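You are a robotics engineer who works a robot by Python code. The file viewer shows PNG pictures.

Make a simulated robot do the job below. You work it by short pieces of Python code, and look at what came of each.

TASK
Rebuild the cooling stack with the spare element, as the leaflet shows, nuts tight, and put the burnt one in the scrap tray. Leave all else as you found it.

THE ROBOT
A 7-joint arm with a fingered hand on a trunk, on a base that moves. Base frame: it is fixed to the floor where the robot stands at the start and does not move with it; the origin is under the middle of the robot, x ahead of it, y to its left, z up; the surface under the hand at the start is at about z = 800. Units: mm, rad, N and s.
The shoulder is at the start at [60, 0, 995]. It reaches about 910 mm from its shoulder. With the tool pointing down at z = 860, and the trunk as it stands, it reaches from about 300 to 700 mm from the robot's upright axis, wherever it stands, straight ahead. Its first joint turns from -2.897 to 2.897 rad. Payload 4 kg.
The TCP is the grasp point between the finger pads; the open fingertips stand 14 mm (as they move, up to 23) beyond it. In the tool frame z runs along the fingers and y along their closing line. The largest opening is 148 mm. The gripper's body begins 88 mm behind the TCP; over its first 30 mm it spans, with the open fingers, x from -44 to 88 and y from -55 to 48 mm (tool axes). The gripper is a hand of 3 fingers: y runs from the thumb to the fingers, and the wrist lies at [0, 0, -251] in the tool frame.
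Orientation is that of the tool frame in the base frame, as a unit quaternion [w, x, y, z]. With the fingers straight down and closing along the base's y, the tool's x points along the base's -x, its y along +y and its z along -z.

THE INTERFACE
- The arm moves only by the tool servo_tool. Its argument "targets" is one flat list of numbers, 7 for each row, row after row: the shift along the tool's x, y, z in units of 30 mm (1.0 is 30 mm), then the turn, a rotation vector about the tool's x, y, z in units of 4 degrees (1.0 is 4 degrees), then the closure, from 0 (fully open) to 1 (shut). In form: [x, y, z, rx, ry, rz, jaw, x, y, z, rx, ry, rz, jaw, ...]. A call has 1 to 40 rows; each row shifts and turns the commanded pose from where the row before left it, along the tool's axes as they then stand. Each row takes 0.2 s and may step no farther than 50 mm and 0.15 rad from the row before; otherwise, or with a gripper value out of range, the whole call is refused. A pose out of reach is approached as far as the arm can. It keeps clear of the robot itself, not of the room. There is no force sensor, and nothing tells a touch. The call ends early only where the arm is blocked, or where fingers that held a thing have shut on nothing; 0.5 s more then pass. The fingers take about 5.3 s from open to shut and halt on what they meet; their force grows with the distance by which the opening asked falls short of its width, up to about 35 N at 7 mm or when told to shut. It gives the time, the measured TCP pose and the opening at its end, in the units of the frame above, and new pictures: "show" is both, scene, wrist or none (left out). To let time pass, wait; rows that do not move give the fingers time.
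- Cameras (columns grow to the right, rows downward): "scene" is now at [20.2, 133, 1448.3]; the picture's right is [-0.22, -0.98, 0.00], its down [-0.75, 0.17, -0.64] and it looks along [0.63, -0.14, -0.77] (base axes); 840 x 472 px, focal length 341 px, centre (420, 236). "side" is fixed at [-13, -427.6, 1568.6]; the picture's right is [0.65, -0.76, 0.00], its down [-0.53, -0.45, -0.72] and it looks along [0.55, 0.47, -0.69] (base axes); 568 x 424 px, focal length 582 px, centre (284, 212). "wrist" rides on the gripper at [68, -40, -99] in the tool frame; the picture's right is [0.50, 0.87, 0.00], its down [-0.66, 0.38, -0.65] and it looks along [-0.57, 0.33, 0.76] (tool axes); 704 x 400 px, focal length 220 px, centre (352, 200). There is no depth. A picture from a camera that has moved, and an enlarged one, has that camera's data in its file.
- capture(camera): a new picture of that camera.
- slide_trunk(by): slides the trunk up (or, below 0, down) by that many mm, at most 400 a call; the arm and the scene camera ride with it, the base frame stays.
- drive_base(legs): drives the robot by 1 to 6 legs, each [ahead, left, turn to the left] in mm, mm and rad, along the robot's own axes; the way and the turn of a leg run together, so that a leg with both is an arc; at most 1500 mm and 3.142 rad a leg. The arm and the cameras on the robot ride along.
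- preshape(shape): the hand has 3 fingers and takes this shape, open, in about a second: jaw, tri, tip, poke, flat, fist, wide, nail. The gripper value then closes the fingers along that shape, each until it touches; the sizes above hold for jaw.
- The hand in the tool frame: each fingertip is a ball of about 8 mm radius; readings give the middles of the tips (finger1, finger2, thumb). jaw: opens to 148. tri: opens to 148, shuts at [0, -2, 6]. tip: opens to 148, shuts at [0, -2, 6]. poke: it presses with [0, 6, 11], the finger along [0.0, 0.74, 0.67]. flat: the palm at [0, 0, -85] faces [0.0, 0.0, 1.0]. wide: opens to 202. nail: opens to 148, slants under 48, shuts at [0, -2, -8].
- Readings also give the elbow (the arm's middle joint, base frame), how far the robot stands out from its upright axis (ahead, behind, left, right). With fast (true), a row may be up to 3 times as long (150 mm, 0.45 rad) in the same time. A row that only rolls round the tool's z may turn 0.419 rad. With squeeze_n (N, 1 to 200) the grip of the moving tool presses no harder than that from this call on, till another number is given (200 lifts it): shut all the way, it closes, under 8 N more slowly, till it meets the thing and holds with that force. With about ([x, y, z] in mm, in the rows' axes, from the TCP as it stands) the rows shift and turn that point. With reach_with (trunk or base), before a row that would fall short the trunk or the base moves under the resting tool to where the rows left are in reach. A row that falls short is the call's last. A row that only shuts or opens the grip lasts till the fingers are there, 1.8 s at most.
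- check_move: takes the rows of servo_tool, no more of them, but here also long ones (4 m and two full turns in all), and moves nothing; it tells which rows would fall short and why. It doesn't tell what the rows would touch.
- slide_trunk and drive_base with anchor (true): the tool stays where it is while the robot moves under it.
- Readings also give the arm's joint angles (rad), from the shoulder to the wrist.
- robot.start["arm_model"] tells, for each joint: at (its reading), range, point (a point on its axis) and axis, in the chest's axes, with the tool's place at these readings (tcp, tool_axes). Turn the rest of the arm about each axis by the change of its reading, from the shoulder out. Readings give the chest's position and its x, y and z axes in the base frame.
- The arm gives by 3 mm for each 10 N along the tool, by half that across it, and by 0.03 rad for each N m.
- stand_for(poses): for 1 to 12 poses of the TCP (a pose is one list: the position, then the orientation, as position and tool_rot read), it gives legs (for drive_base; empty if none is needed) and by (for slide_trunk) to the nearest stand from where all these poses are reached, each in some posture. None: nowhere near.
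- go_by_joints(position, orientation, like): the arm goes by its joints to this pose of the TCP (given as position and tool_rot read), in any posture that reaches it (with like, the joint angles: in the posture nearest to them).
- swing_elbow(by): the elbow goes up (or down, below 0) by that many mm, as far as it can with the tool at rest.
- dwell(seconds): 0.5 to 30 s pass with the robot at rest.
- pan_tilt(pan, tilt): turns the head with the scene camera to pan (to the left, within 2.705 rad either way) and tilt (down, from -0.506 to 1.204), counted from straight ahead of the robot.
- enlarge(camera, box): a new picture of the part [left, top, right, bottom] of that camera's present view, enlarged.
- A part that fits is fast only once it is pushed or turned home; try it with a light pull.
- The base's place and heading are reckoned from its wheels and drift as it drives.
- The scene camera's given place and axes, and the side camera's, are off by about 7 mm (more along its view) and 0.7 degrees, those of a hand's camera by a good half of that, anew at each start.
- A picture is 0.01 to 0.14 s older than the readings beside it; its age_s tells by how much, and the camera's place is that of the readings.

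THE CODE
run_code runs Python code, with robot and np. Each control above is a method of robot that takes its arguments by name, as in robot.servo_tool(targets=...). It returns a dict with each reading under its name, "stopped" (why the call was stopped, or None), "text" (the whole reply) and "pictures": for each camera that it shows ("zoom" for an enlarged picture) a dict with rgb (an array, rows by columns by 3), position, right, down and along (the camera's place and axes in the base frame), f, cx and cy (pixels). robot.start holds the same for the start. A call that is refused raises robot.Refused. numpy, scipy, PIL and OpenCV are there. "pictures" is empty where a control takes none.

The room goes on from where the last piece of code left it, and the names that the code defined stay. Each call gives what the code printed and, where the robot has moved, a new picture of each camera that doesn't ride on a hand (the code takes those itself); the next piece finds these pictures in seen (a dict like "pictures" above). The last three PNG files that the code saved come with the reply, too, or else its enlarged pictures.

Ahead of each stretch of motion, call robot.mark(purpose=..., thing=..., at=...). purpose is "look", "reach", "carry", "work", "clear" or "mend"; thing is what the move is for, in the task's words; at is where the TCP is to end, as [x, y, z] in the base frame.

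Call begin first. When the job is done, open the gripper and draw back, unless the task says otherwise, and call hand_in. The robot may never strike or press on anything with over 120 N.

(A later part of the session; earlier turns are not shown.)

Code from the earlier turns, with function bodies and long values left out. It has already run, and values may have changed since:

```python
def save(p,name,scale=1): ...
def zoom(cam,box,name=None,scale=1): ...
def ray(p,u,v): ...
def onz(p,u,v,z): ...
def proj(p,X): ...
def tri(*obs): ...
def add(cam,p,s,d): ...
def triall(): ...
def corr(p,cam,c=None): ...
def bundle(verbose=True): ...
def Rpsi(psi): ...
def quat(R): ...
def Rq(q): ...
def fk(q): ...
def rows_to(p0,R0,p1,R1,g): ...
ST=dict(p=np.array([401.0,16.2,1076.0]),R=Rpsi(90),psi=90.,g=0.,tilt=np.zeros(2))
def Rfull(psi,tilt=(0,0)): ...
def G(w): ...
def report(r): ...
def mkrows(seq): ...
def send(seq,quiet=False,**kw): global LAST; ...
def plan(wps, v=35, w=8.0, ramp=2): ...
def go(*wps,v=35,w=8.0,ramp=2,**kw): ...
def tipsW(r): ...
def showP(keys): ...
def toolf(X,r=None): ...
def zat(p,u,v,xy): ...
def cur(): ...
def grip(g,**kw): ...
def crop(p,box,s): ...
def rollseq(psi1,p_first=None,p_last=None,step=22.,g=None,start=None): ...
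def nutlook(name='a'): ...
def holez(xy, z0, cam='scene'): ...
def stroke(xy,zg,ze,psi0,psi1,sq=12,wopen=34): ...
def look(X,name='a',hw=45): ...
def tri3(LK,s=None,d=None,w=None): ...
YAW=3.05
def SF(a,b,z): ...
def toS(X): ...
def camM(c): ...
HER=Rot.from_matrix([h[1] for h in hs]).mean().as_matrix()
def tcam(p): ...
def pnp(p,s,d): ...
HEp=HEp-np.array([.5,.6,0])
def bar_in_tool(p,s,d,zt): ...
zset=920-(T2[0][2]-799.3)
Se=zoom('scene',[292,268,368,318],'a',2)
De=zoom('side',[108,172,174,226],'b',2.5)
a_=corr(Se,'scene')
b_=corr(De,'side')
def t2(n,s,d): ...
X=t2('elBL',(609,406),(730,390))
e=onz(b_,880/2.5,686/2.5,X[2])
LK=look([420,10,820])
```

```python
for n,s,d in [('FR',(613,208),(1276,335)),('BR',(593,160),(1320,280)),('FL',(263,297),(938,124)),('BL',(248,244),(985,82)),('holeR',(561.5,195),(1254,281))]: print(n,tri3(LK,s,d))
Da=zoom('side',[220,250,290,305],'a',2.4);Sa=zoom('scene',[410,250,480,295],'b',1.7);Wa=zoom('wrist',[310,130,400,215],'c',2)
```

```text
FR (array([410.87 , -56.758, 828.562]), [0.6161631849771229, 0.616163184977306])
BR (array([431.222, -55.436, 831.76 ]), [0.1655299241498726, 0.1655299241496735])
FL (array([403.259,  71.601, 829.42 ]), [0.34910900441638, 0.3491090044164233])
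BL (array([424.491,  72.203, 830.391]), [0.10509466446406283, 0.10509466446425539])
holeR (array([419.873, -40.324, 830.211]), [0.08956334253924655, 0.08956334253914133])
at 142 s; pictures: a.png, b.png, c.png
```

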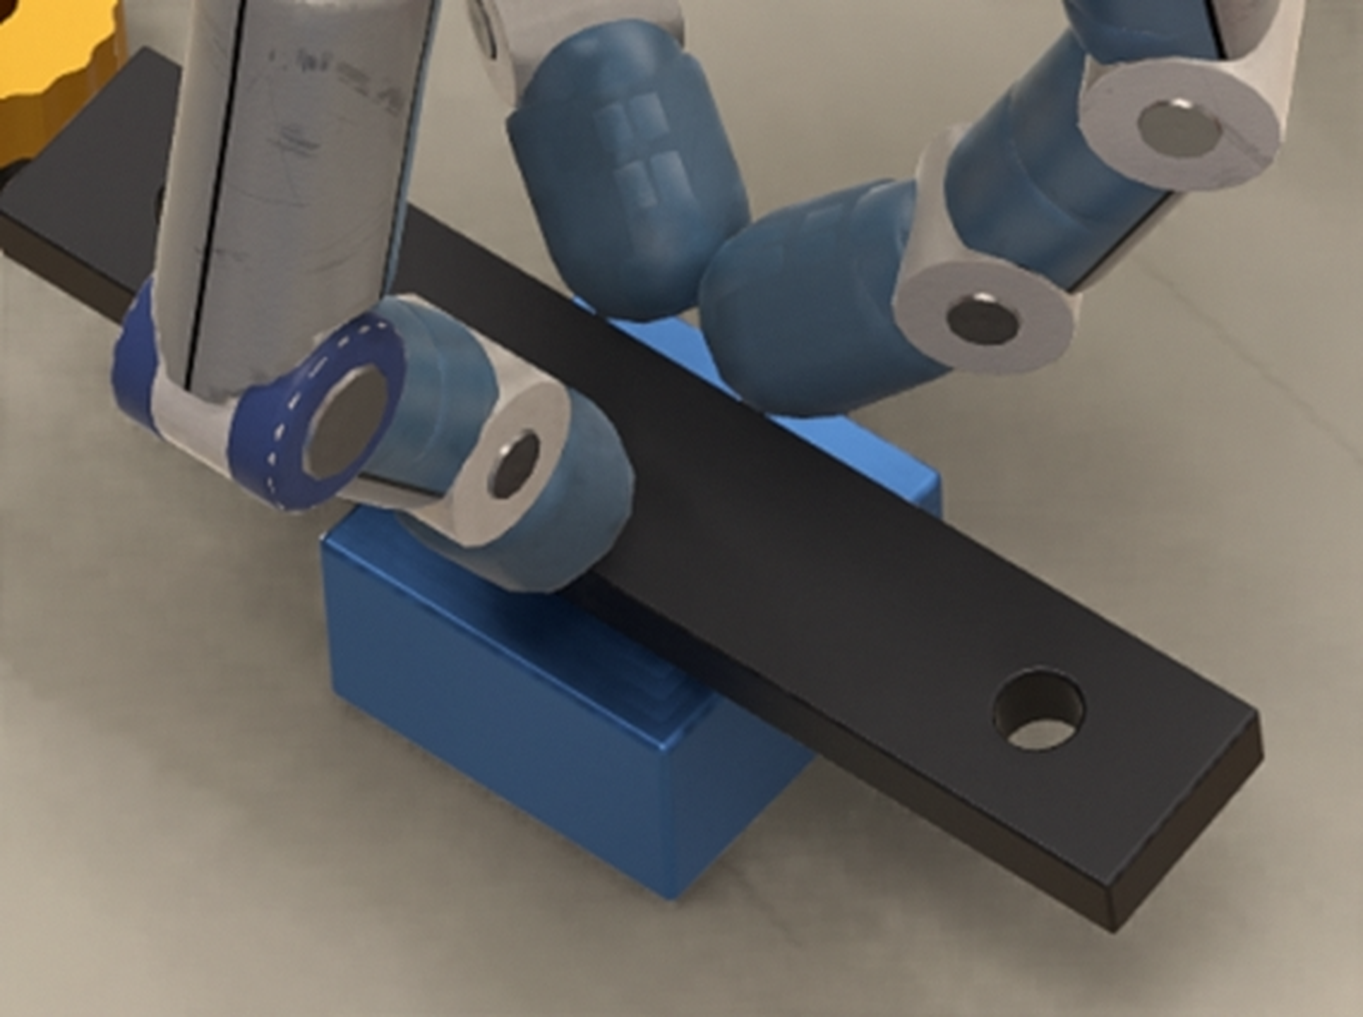

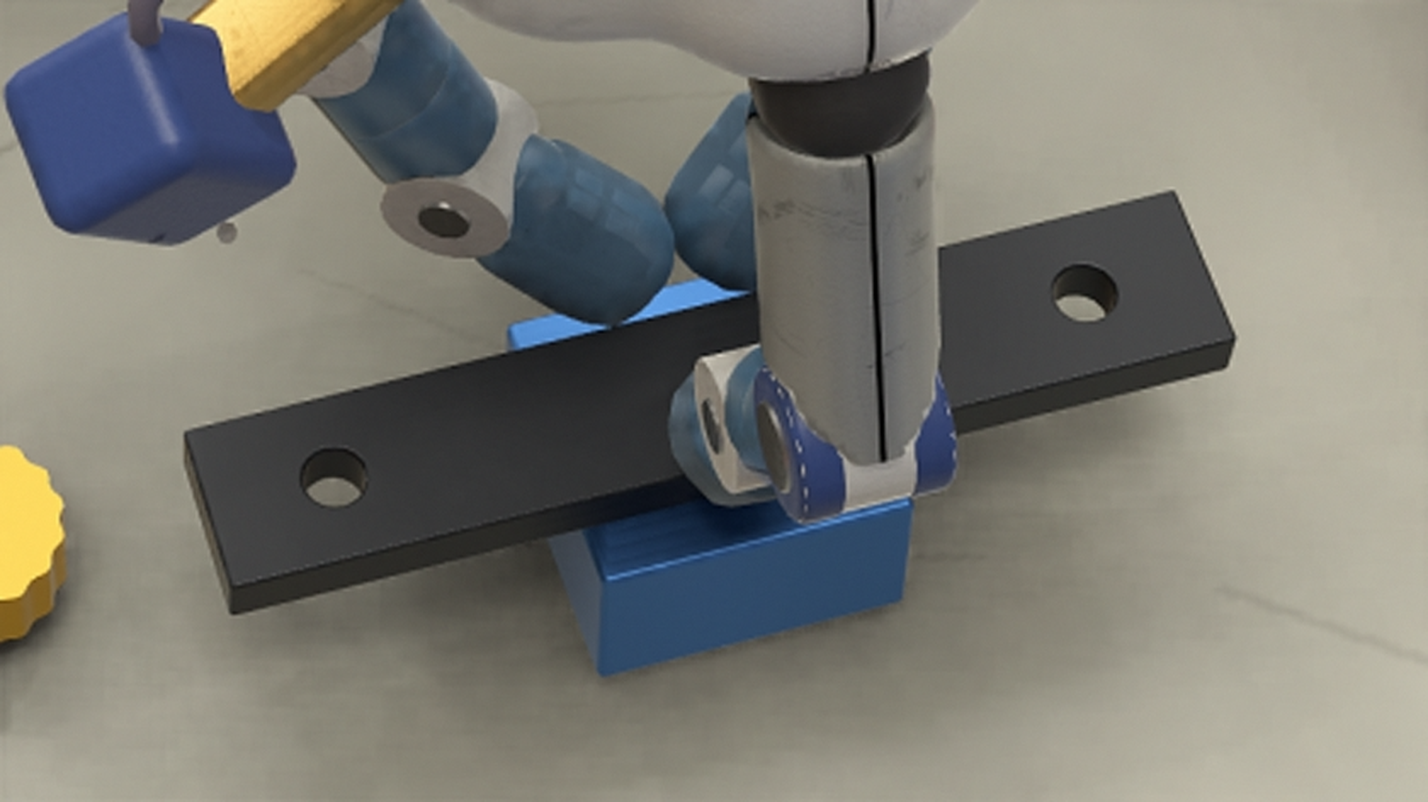

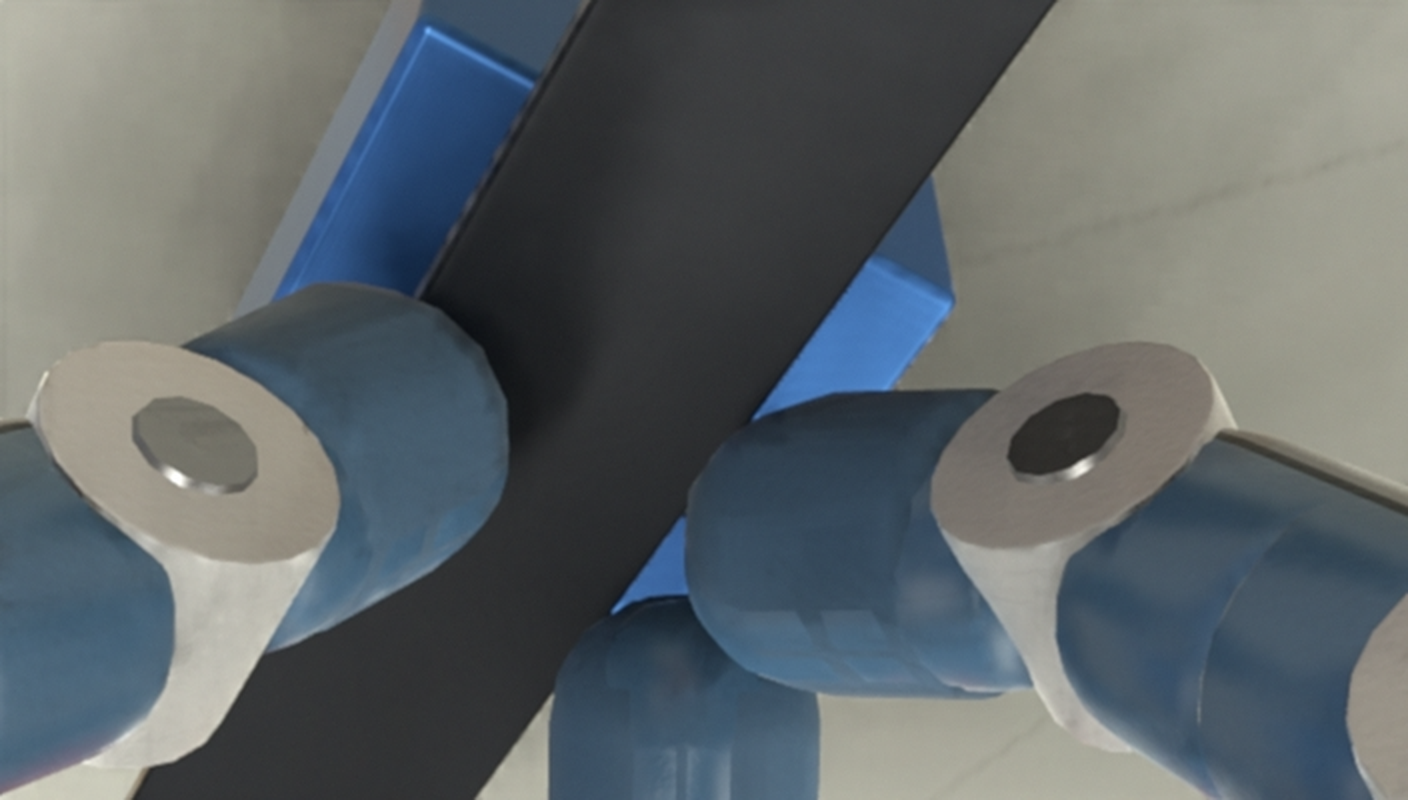

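```python
robot.mark(purpose='mend',thing='clamp bar',at=[423,8,830])
r=robot.preshape(shape='nail');ST['g']=0;report(r)
s=cur();s[6]=G(42)
r=send([s,s,s],squeeze_n=5)
LK=look([420,10,825])
Wn=zoom('wrist',[230,120,470,260],'c',2)
```

```text
t 143.0 stop None pos [426.7, 9.4, 841.4] err [ 1.7 -0.6 -1.2] roterr [-0.08  0.08  0.25] psi 3.1 w 139.8 
  tips [[66.9, 38.9, 8.1], [-67.0, 39.2, 6.9], [-0.1, -79.2, 6.9]] q [0.464, 0.307, 0.555, 2.143, -0.237, 0.752, 0.185] chest [0.9, 0.0, 994.7]
t 146.1 stop None pos [426.7, 9.4, 841.4] err [ 1.7 -0.6 -1.2] roterr [-0.08  0.08  0.25] psi 3.1 w 40.9 
  tips [[24.3, 14.2, -8.2], [-24.2, 14.3, -9.7], [0.3, -29.1, -8.2]] q [0.464, 0.307, 0.555, 2.143, -0.237, 0.752, 0.185] chest [0.8, 0.0, 994.8]
at 146 s; pictures: scene, side, a.png, c.png
```

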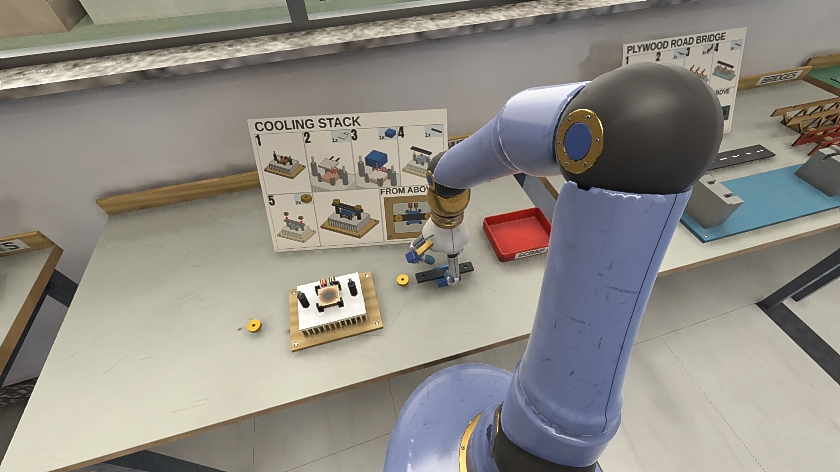

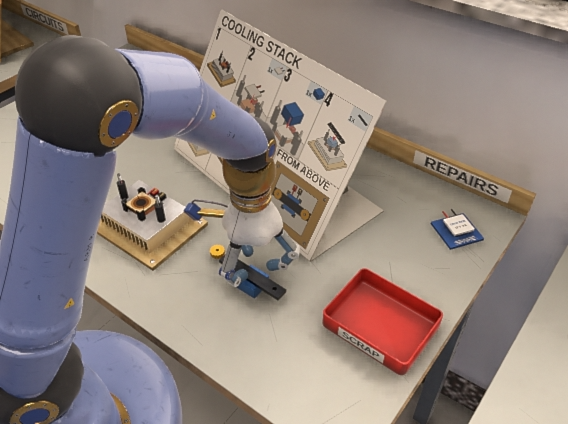

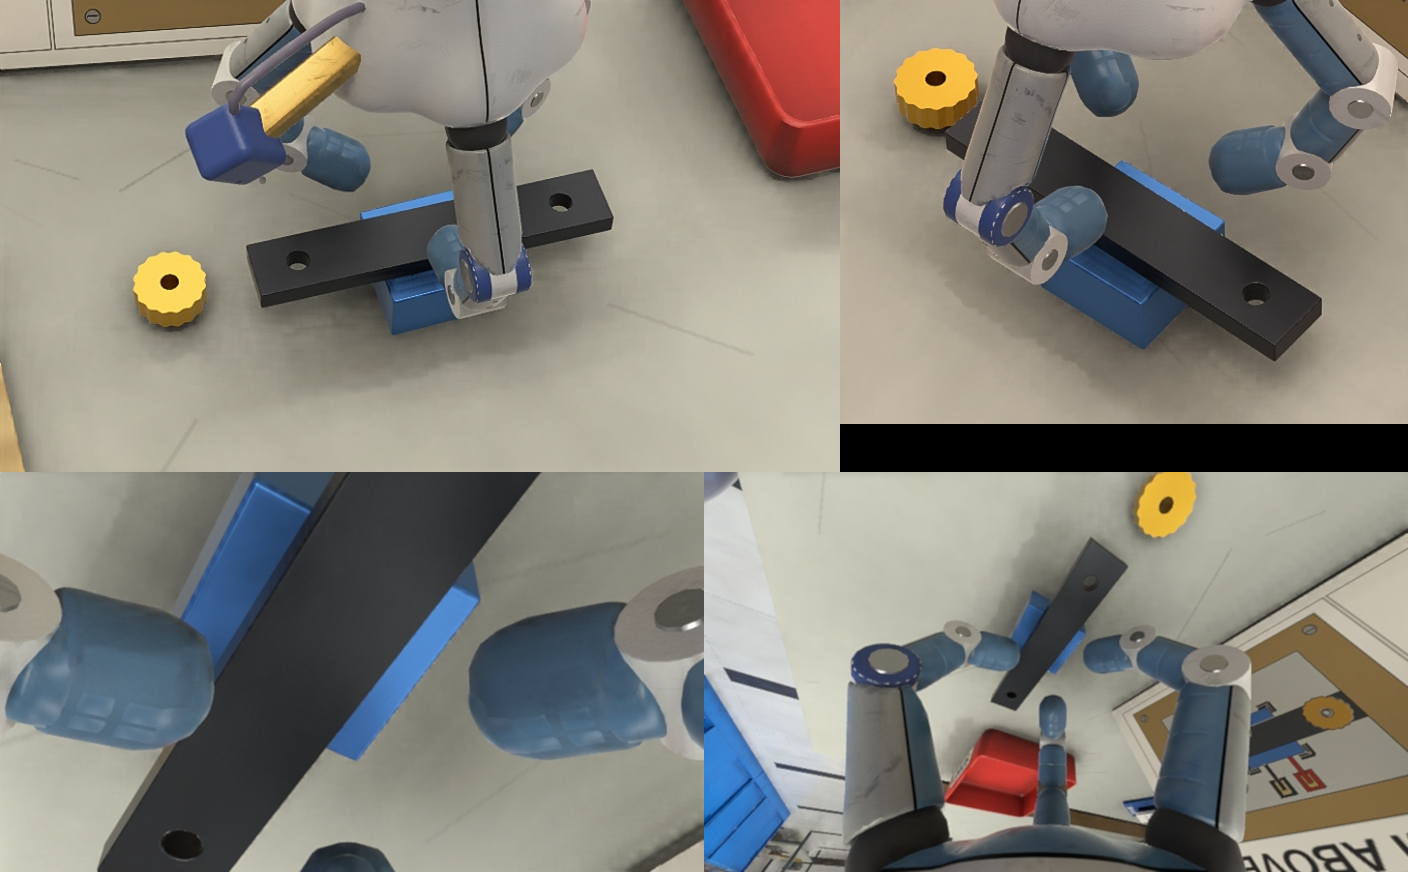

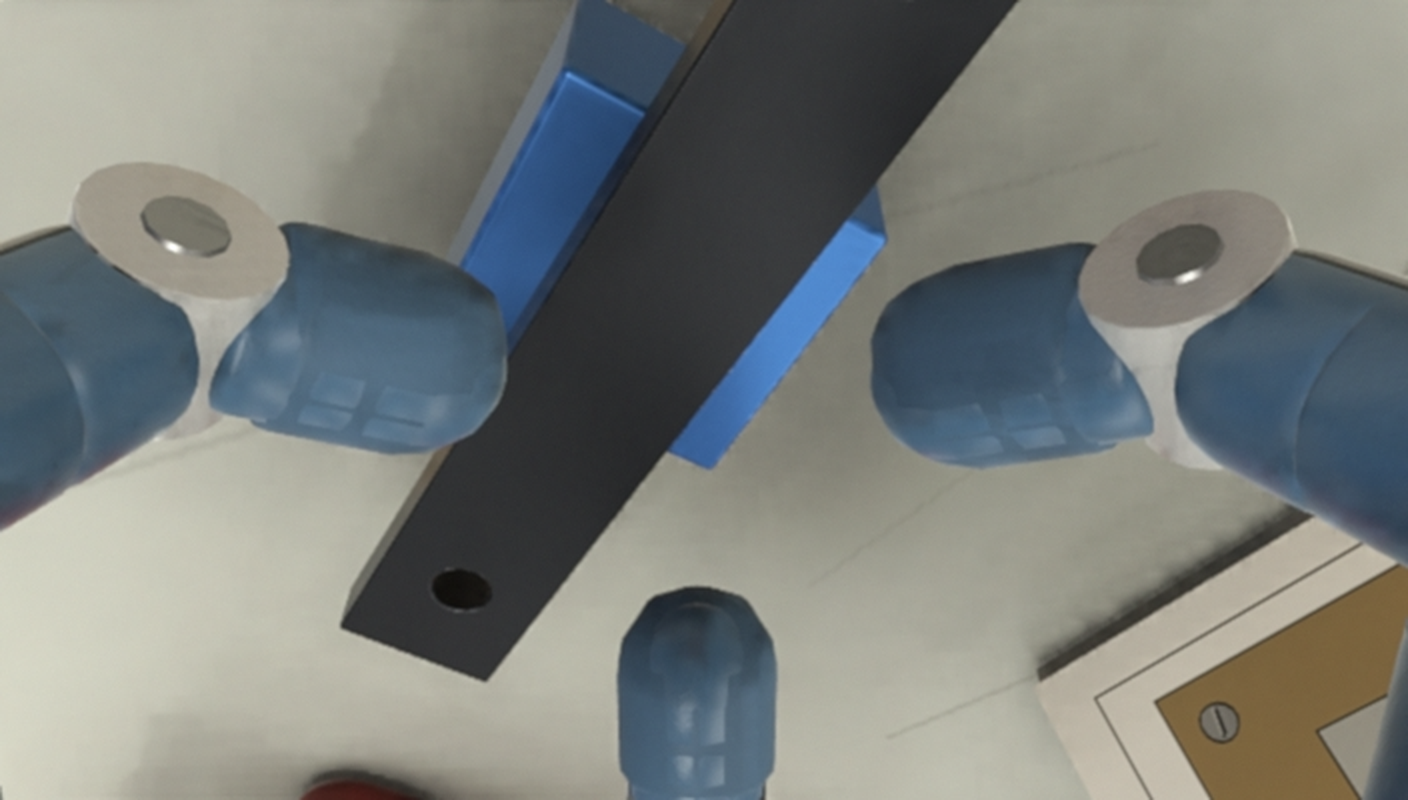

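```python
Q={}
for n,s,d in [('FR',(613,217),(1273,346)),('BR',(593,170),(1320,298)),('holeR',(560.5,202),(1256,293.5)),('blkFL',(393,301),(1040,241))]: Q[n]=tri3(LK,s,d)[0];print(n,tri3(LK,s,d))
s_=corr(LK[0],'scene');hL=onz(s_,297.5,259.5,828.5);hR=onz(s_,560.5,202,828.5);print(hL,hR,(hL+hR)/2,np.degrees(np.arctan2(-(hL-hR)[0],(hL-hR)[1])))
def wcam(p):
    q=dict(p);q['position']=ST['p']+ST['R']@HEp;q['right'],q['down'],q['along']=(ST['R']@HER).T;return q
W14=zoom('wrist',[180,0,520,280],'w14',2)
w_=wcam(Wn)
for uv,z in [((461,590),828.5),((341,627),828.5),((487,682),828.5),((568,73),820.5),((886,238),820.5),((712,470),820.5)]: print(onz(w_,uv[0]/2,uv[1]/2,z))
o,d=ray(tcam(Wn),186/2,224/2);print('thumb pin',o+d*(9-o[0])/d[0])
```

```text
FR (array([409.869, -56.31 , 828.867]), [0.3322585904423109, 0.33225859044244266])
BR (array([431.07 , -55.701, 829.262]), [0.026078848824320093, 0.026078848824537548])
holeR (array([420.677, -40.322, 828.731]), [0.017455503873166488, 0.017455503873233795])
blkFL (array([399.631,  26.18 , 819.459]), [0.11820069855985432, 0.11820069855984874])
[418.182  55.988 828.5  ] [420.849 -40.393 828.5  ] [419.516   7.798 828.5  ] 1.5851377495639274
[419.101 -39.673 828.5  ]
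[408.61  -55.301 828.5  ]
[430.468 -54.896 828.5  ]
[397.556  27.422 820.5  ]
[436.636  29.973 820.5  ]
[439.166  -9.63  820.5  ]
thumb pin [  9.    -50.938 -14.46 ]
at 146 s; pictures: w14.png
```

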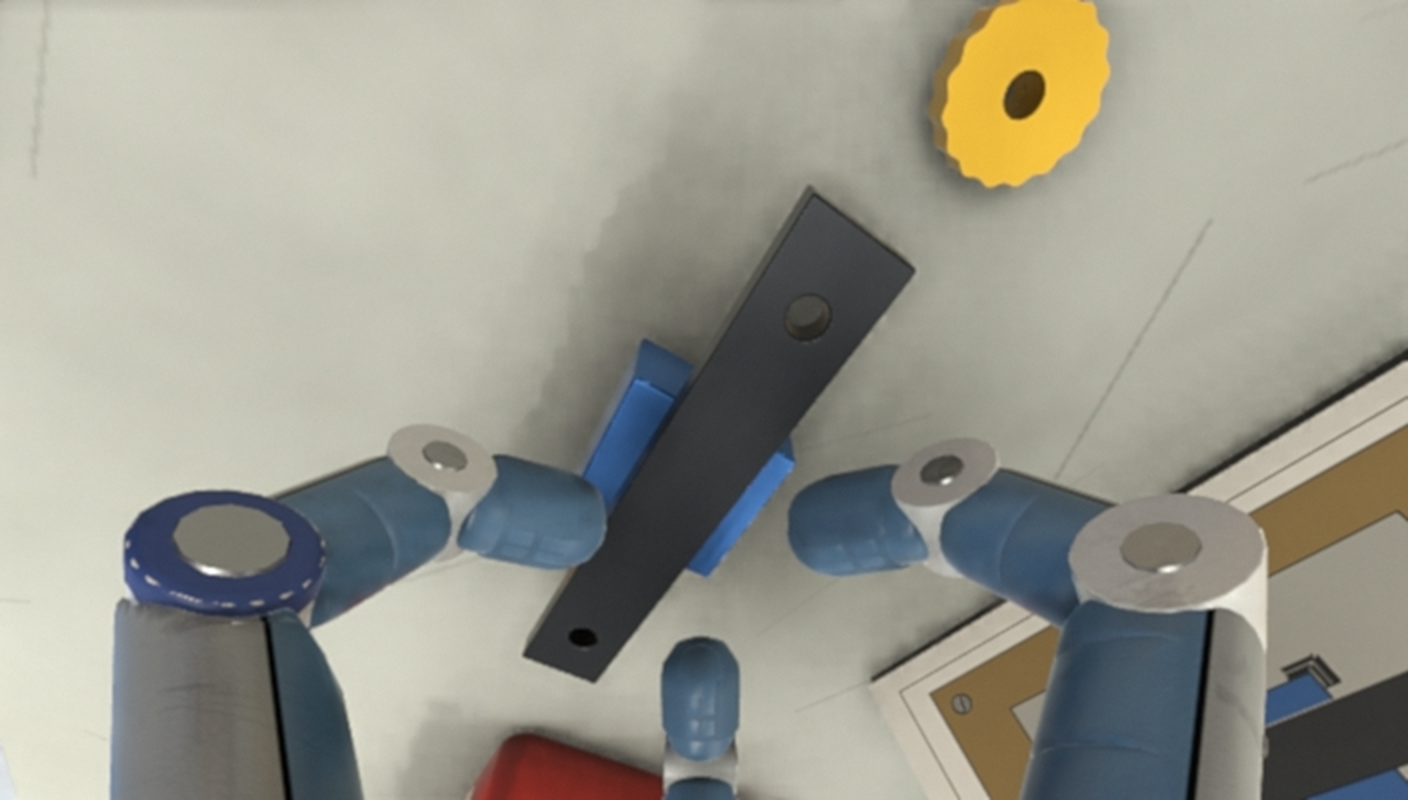

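```python
robot.mark(purpose='reach',thing='clamp bar',at=[424.6,8.7,822.7])
go(dict(p=[424.6,8.7,832],psi=1.5),dict(p=[424.6,8.7,822.7],v=4),v=8,ramp=1)
LK=look([420,10,825],'b')
grip(1,squeeze_n=5)
LK=look([420,10,825])
```

```text
t 147.2 stop None pos [426.0, 6.7, 823.9] err [ 1.4 -2.   1.2] roterr [-0.17  0.32  0.28] psi 1.5 w 41.2 
  tips [[25.1, 14.5, -8.6], [-24.9, 13.9, -8.4], [0.3, -29.1, -8.2]] q [0.438, 0.347, 0.525, 2.161, -0.271, 0.698, 0.241] chest [0.9, 0.0, 994.8]
t 149.0 stop None pos [425.7, 6.7, 824.4] err [ 1.1 -2.   1.7] roterr [-0.17  0.32  0.28] psi 1.5 w 17.9 
  tips [[10.0, 7.2, -8.2], [-9.1, 7.1, -7.2], [0.1, -26.1, -7.2]] q [0.438, 0.347, 0.525, 2.161, -0.269, 0.7, 0.241] chest [0.7, 0.0, 994.8]
at 149 s; pictures: scene, side, b.png, a.png
```

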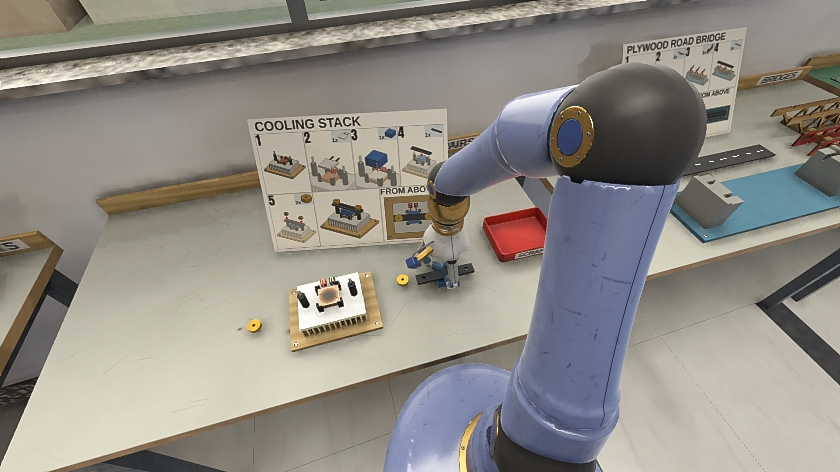

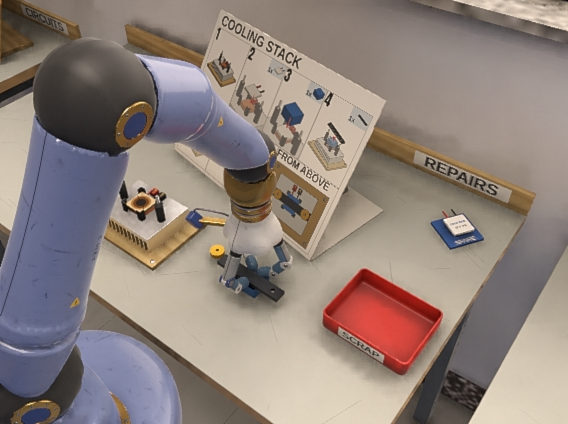

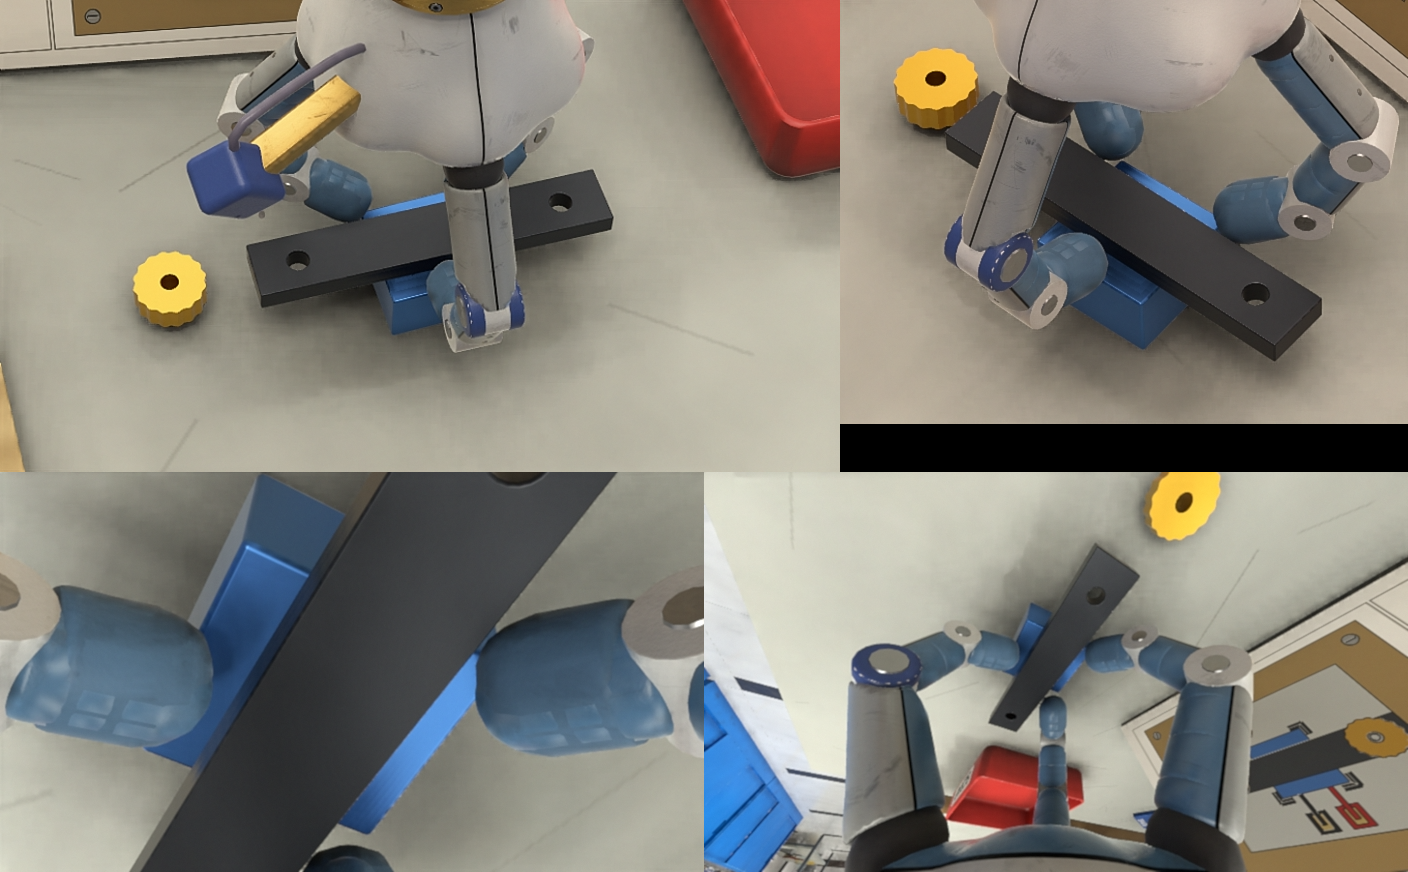

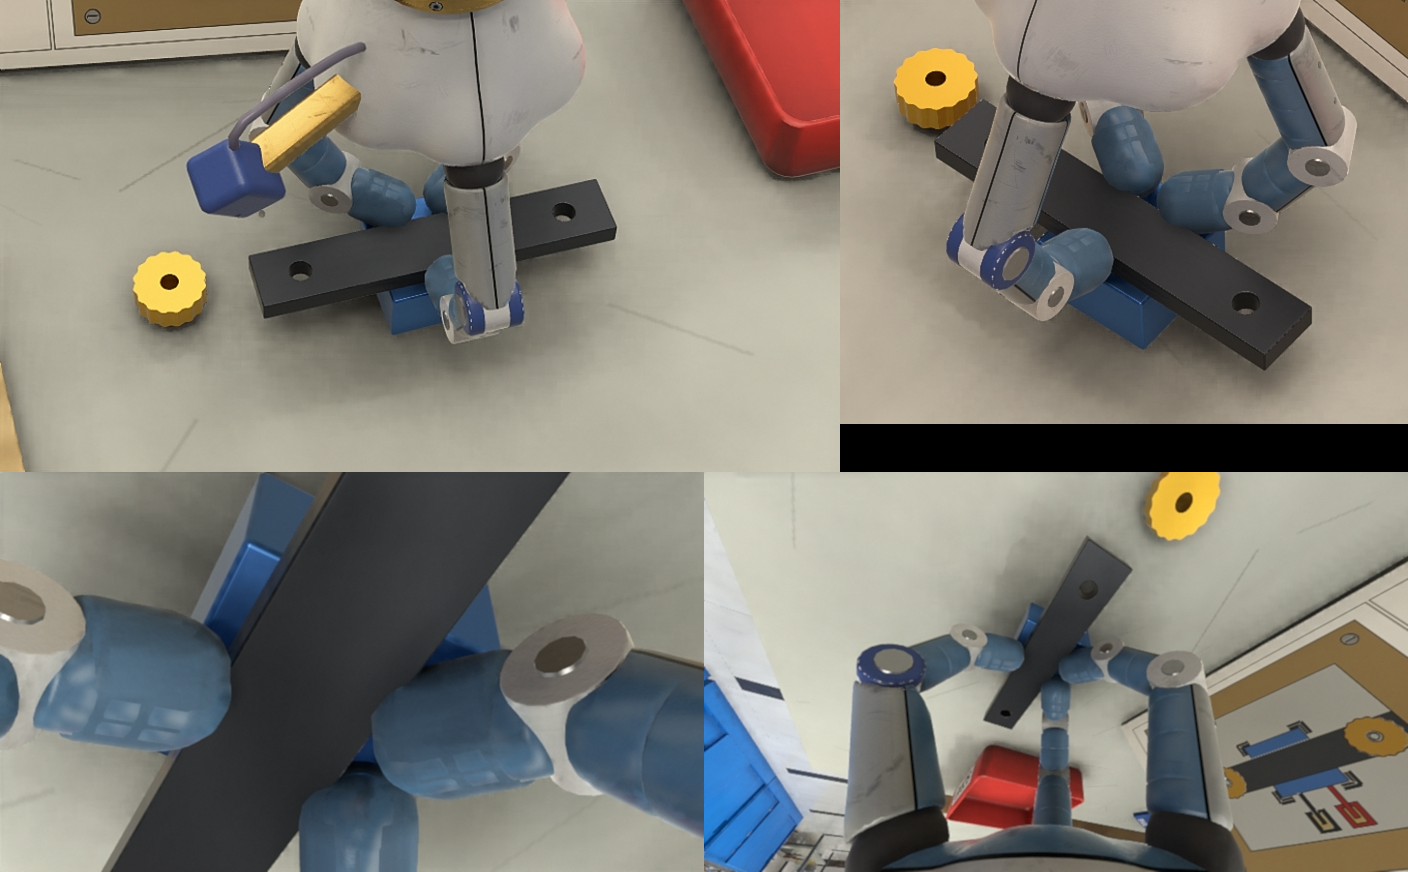

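```python
robot.mark(purpose='carry',thing='clamp bar',at=[345,9,802])
go(dict(p=[424.6,8.7,833]),v=6,ramp=1)
LK=look([420,10,825])
```

```text
t 149.9 stop None pos [425.5, 6.5, 833.3] err [ 0.9 -2.2  0.3] roterr [-0.16  0.16  0.28] psi 1.5 w 17.4 
  tips [[8.5, 6.7, -8.6], [-7.9, 6.3, -8.9], [0.1, -26.1, -7.2]] q [0.45, 0.325, 0.534, 2.155, -0.25, 0.723, 0.222] chest [0.8, 0.0, 994.8]
at 150 s; pictures: scene, side, a.png
```

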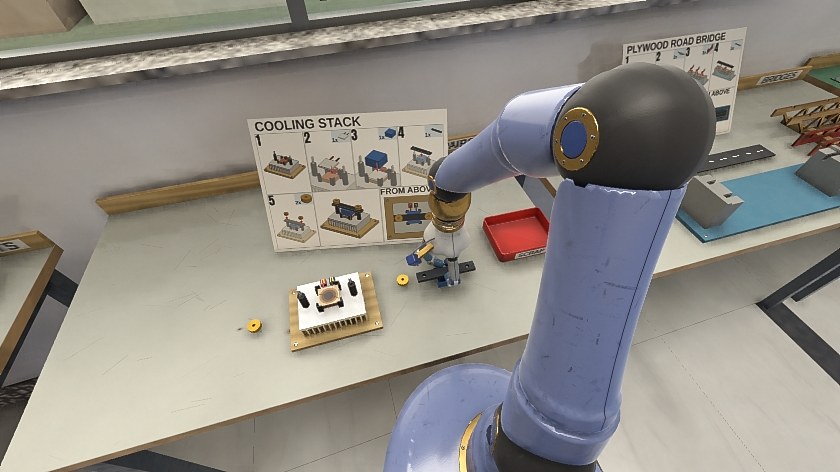

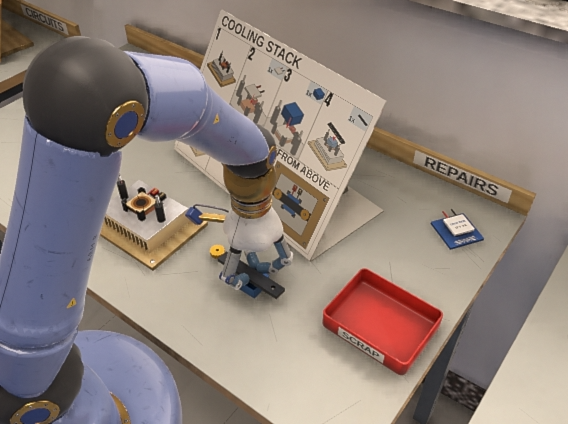

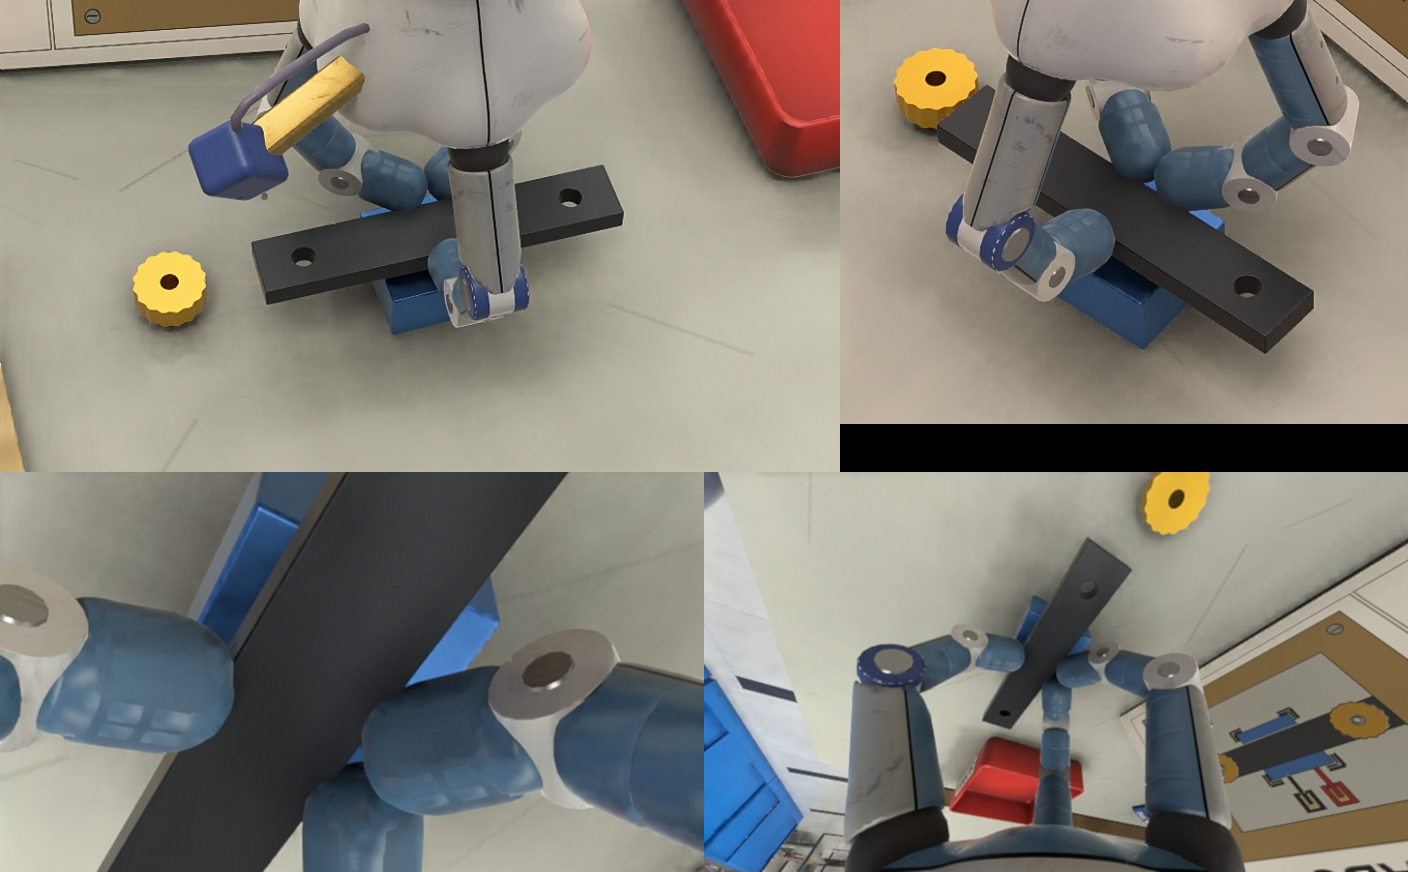

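```python
print(tri3(LK,(570,197.5),(1247,286)),onz(corr(LK[0],'scene'),303,256,837.5))
robot.mark(purpose='carry',thing='clamp bar',at=[350,9,801.8])
go(dict(p=[400,9,836]),dict(p=[360,9,830]),dict(p=[350,9,810],v=12),dict(p=[350,9,801.8],v=4),v=20,ramp=2)
LK=look([345,10,805])
```

```text
(array([415.662, -41.409, 837.948]), [0.04563797245735437, 0.04563797245733444]) [413.267  55.085 837.5  ]
t 152.2 stop None pos [352.1, 7.8, 802.4] err [ 2.1 -1.2  0.6] roterr [-0.16  0.16  0.2 ] psi 1.5 w 17.0 
  tips [[8.5, 6.7, -8.6], [-7.9, 6.3, -8.9], [0.1, -26.1, -7.2]] q [0.464, 0.225, 0.531, 2.431, -0.227, 0.529, 0.222] chest [0.7, 0.0, 994.8]
at 152 s; pictures: scene, side, a.png
```

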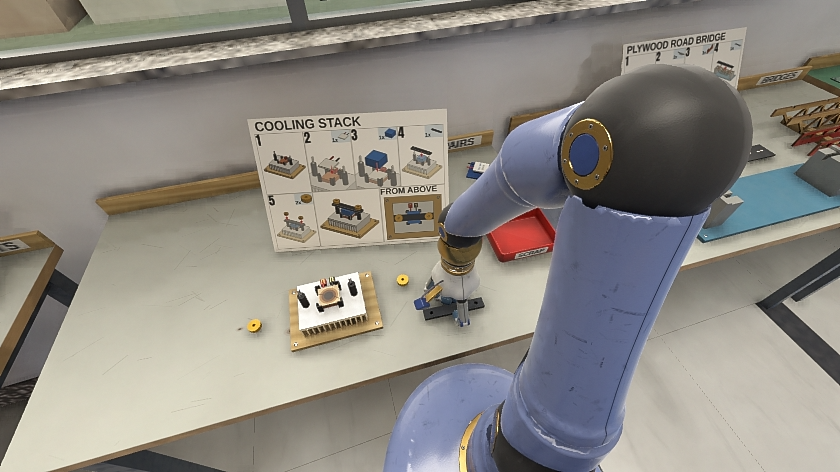

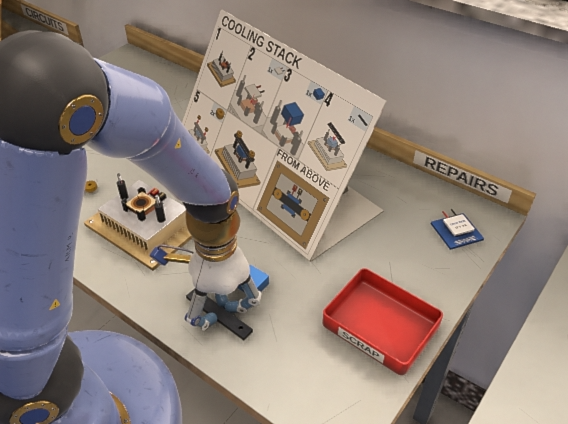

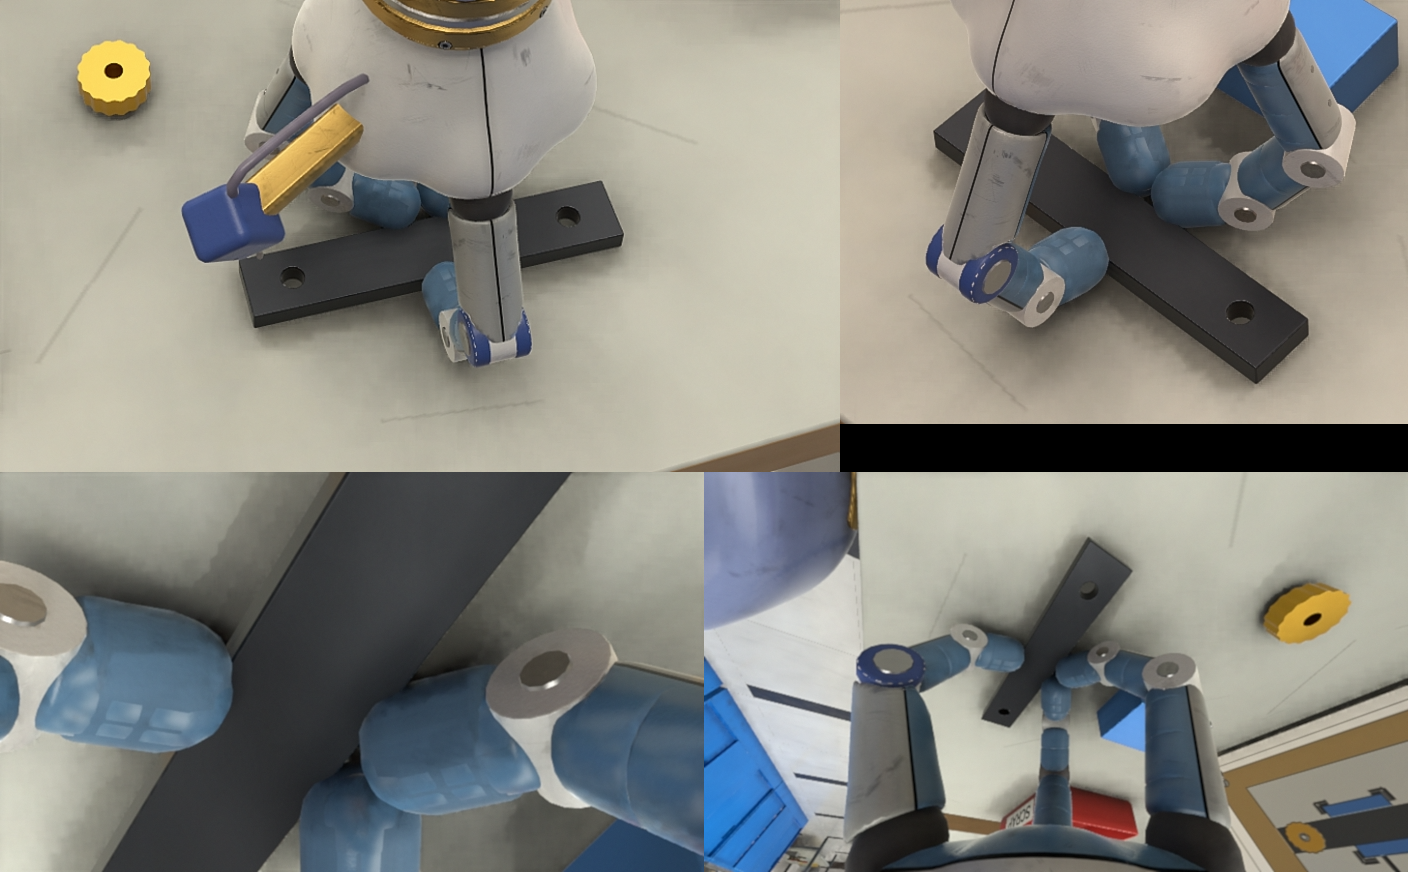

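```python
BARIN=LK
robot.mark(purpose='clear',thing='clamp bar',at=[355,45,885])
grip(G(43),quiet=True)
go(dict(p=[349.5,9,822],v=10),dict(p=[355,45,885]),quiet=True)
robot.mark(purpose='reach',thing='burnt element',at=SF(-9,0,871.5).tolist())
r=robot.preshape(shape='jaw');ST['g']=0
go(dict(p=[362,90,935],g=.25),dict(p=[380,215,940],g=.6),dict(p=SF(-9,0,915),psi=YAW,g=G(45)),dict(p=SF(-9,0,886),v=14))
W15=zoom('wrist',[180,0,520,280],'w15',2.4)
LK=look(SF(0,0,865))
```

```text
t 161.6 stop None pos [388.4, 251.8, 885.9] err [ 1.1 -0.5 -0.1] roterr [ 0.   -0.16  0.35] psi 3.0 w 44.3 
  tips [[26.1, 14.9, 6.3], [-26.2, 14.7, 5.5], [0.0, -31.0, 5.7]] q [0.003, 0.4, 0.799, 1.927, -0.349, 0.958, 0.902] chest [0.8, 0.0, 994.9]
at 162 s; pictures: scene, side, w15.png, a.png
```

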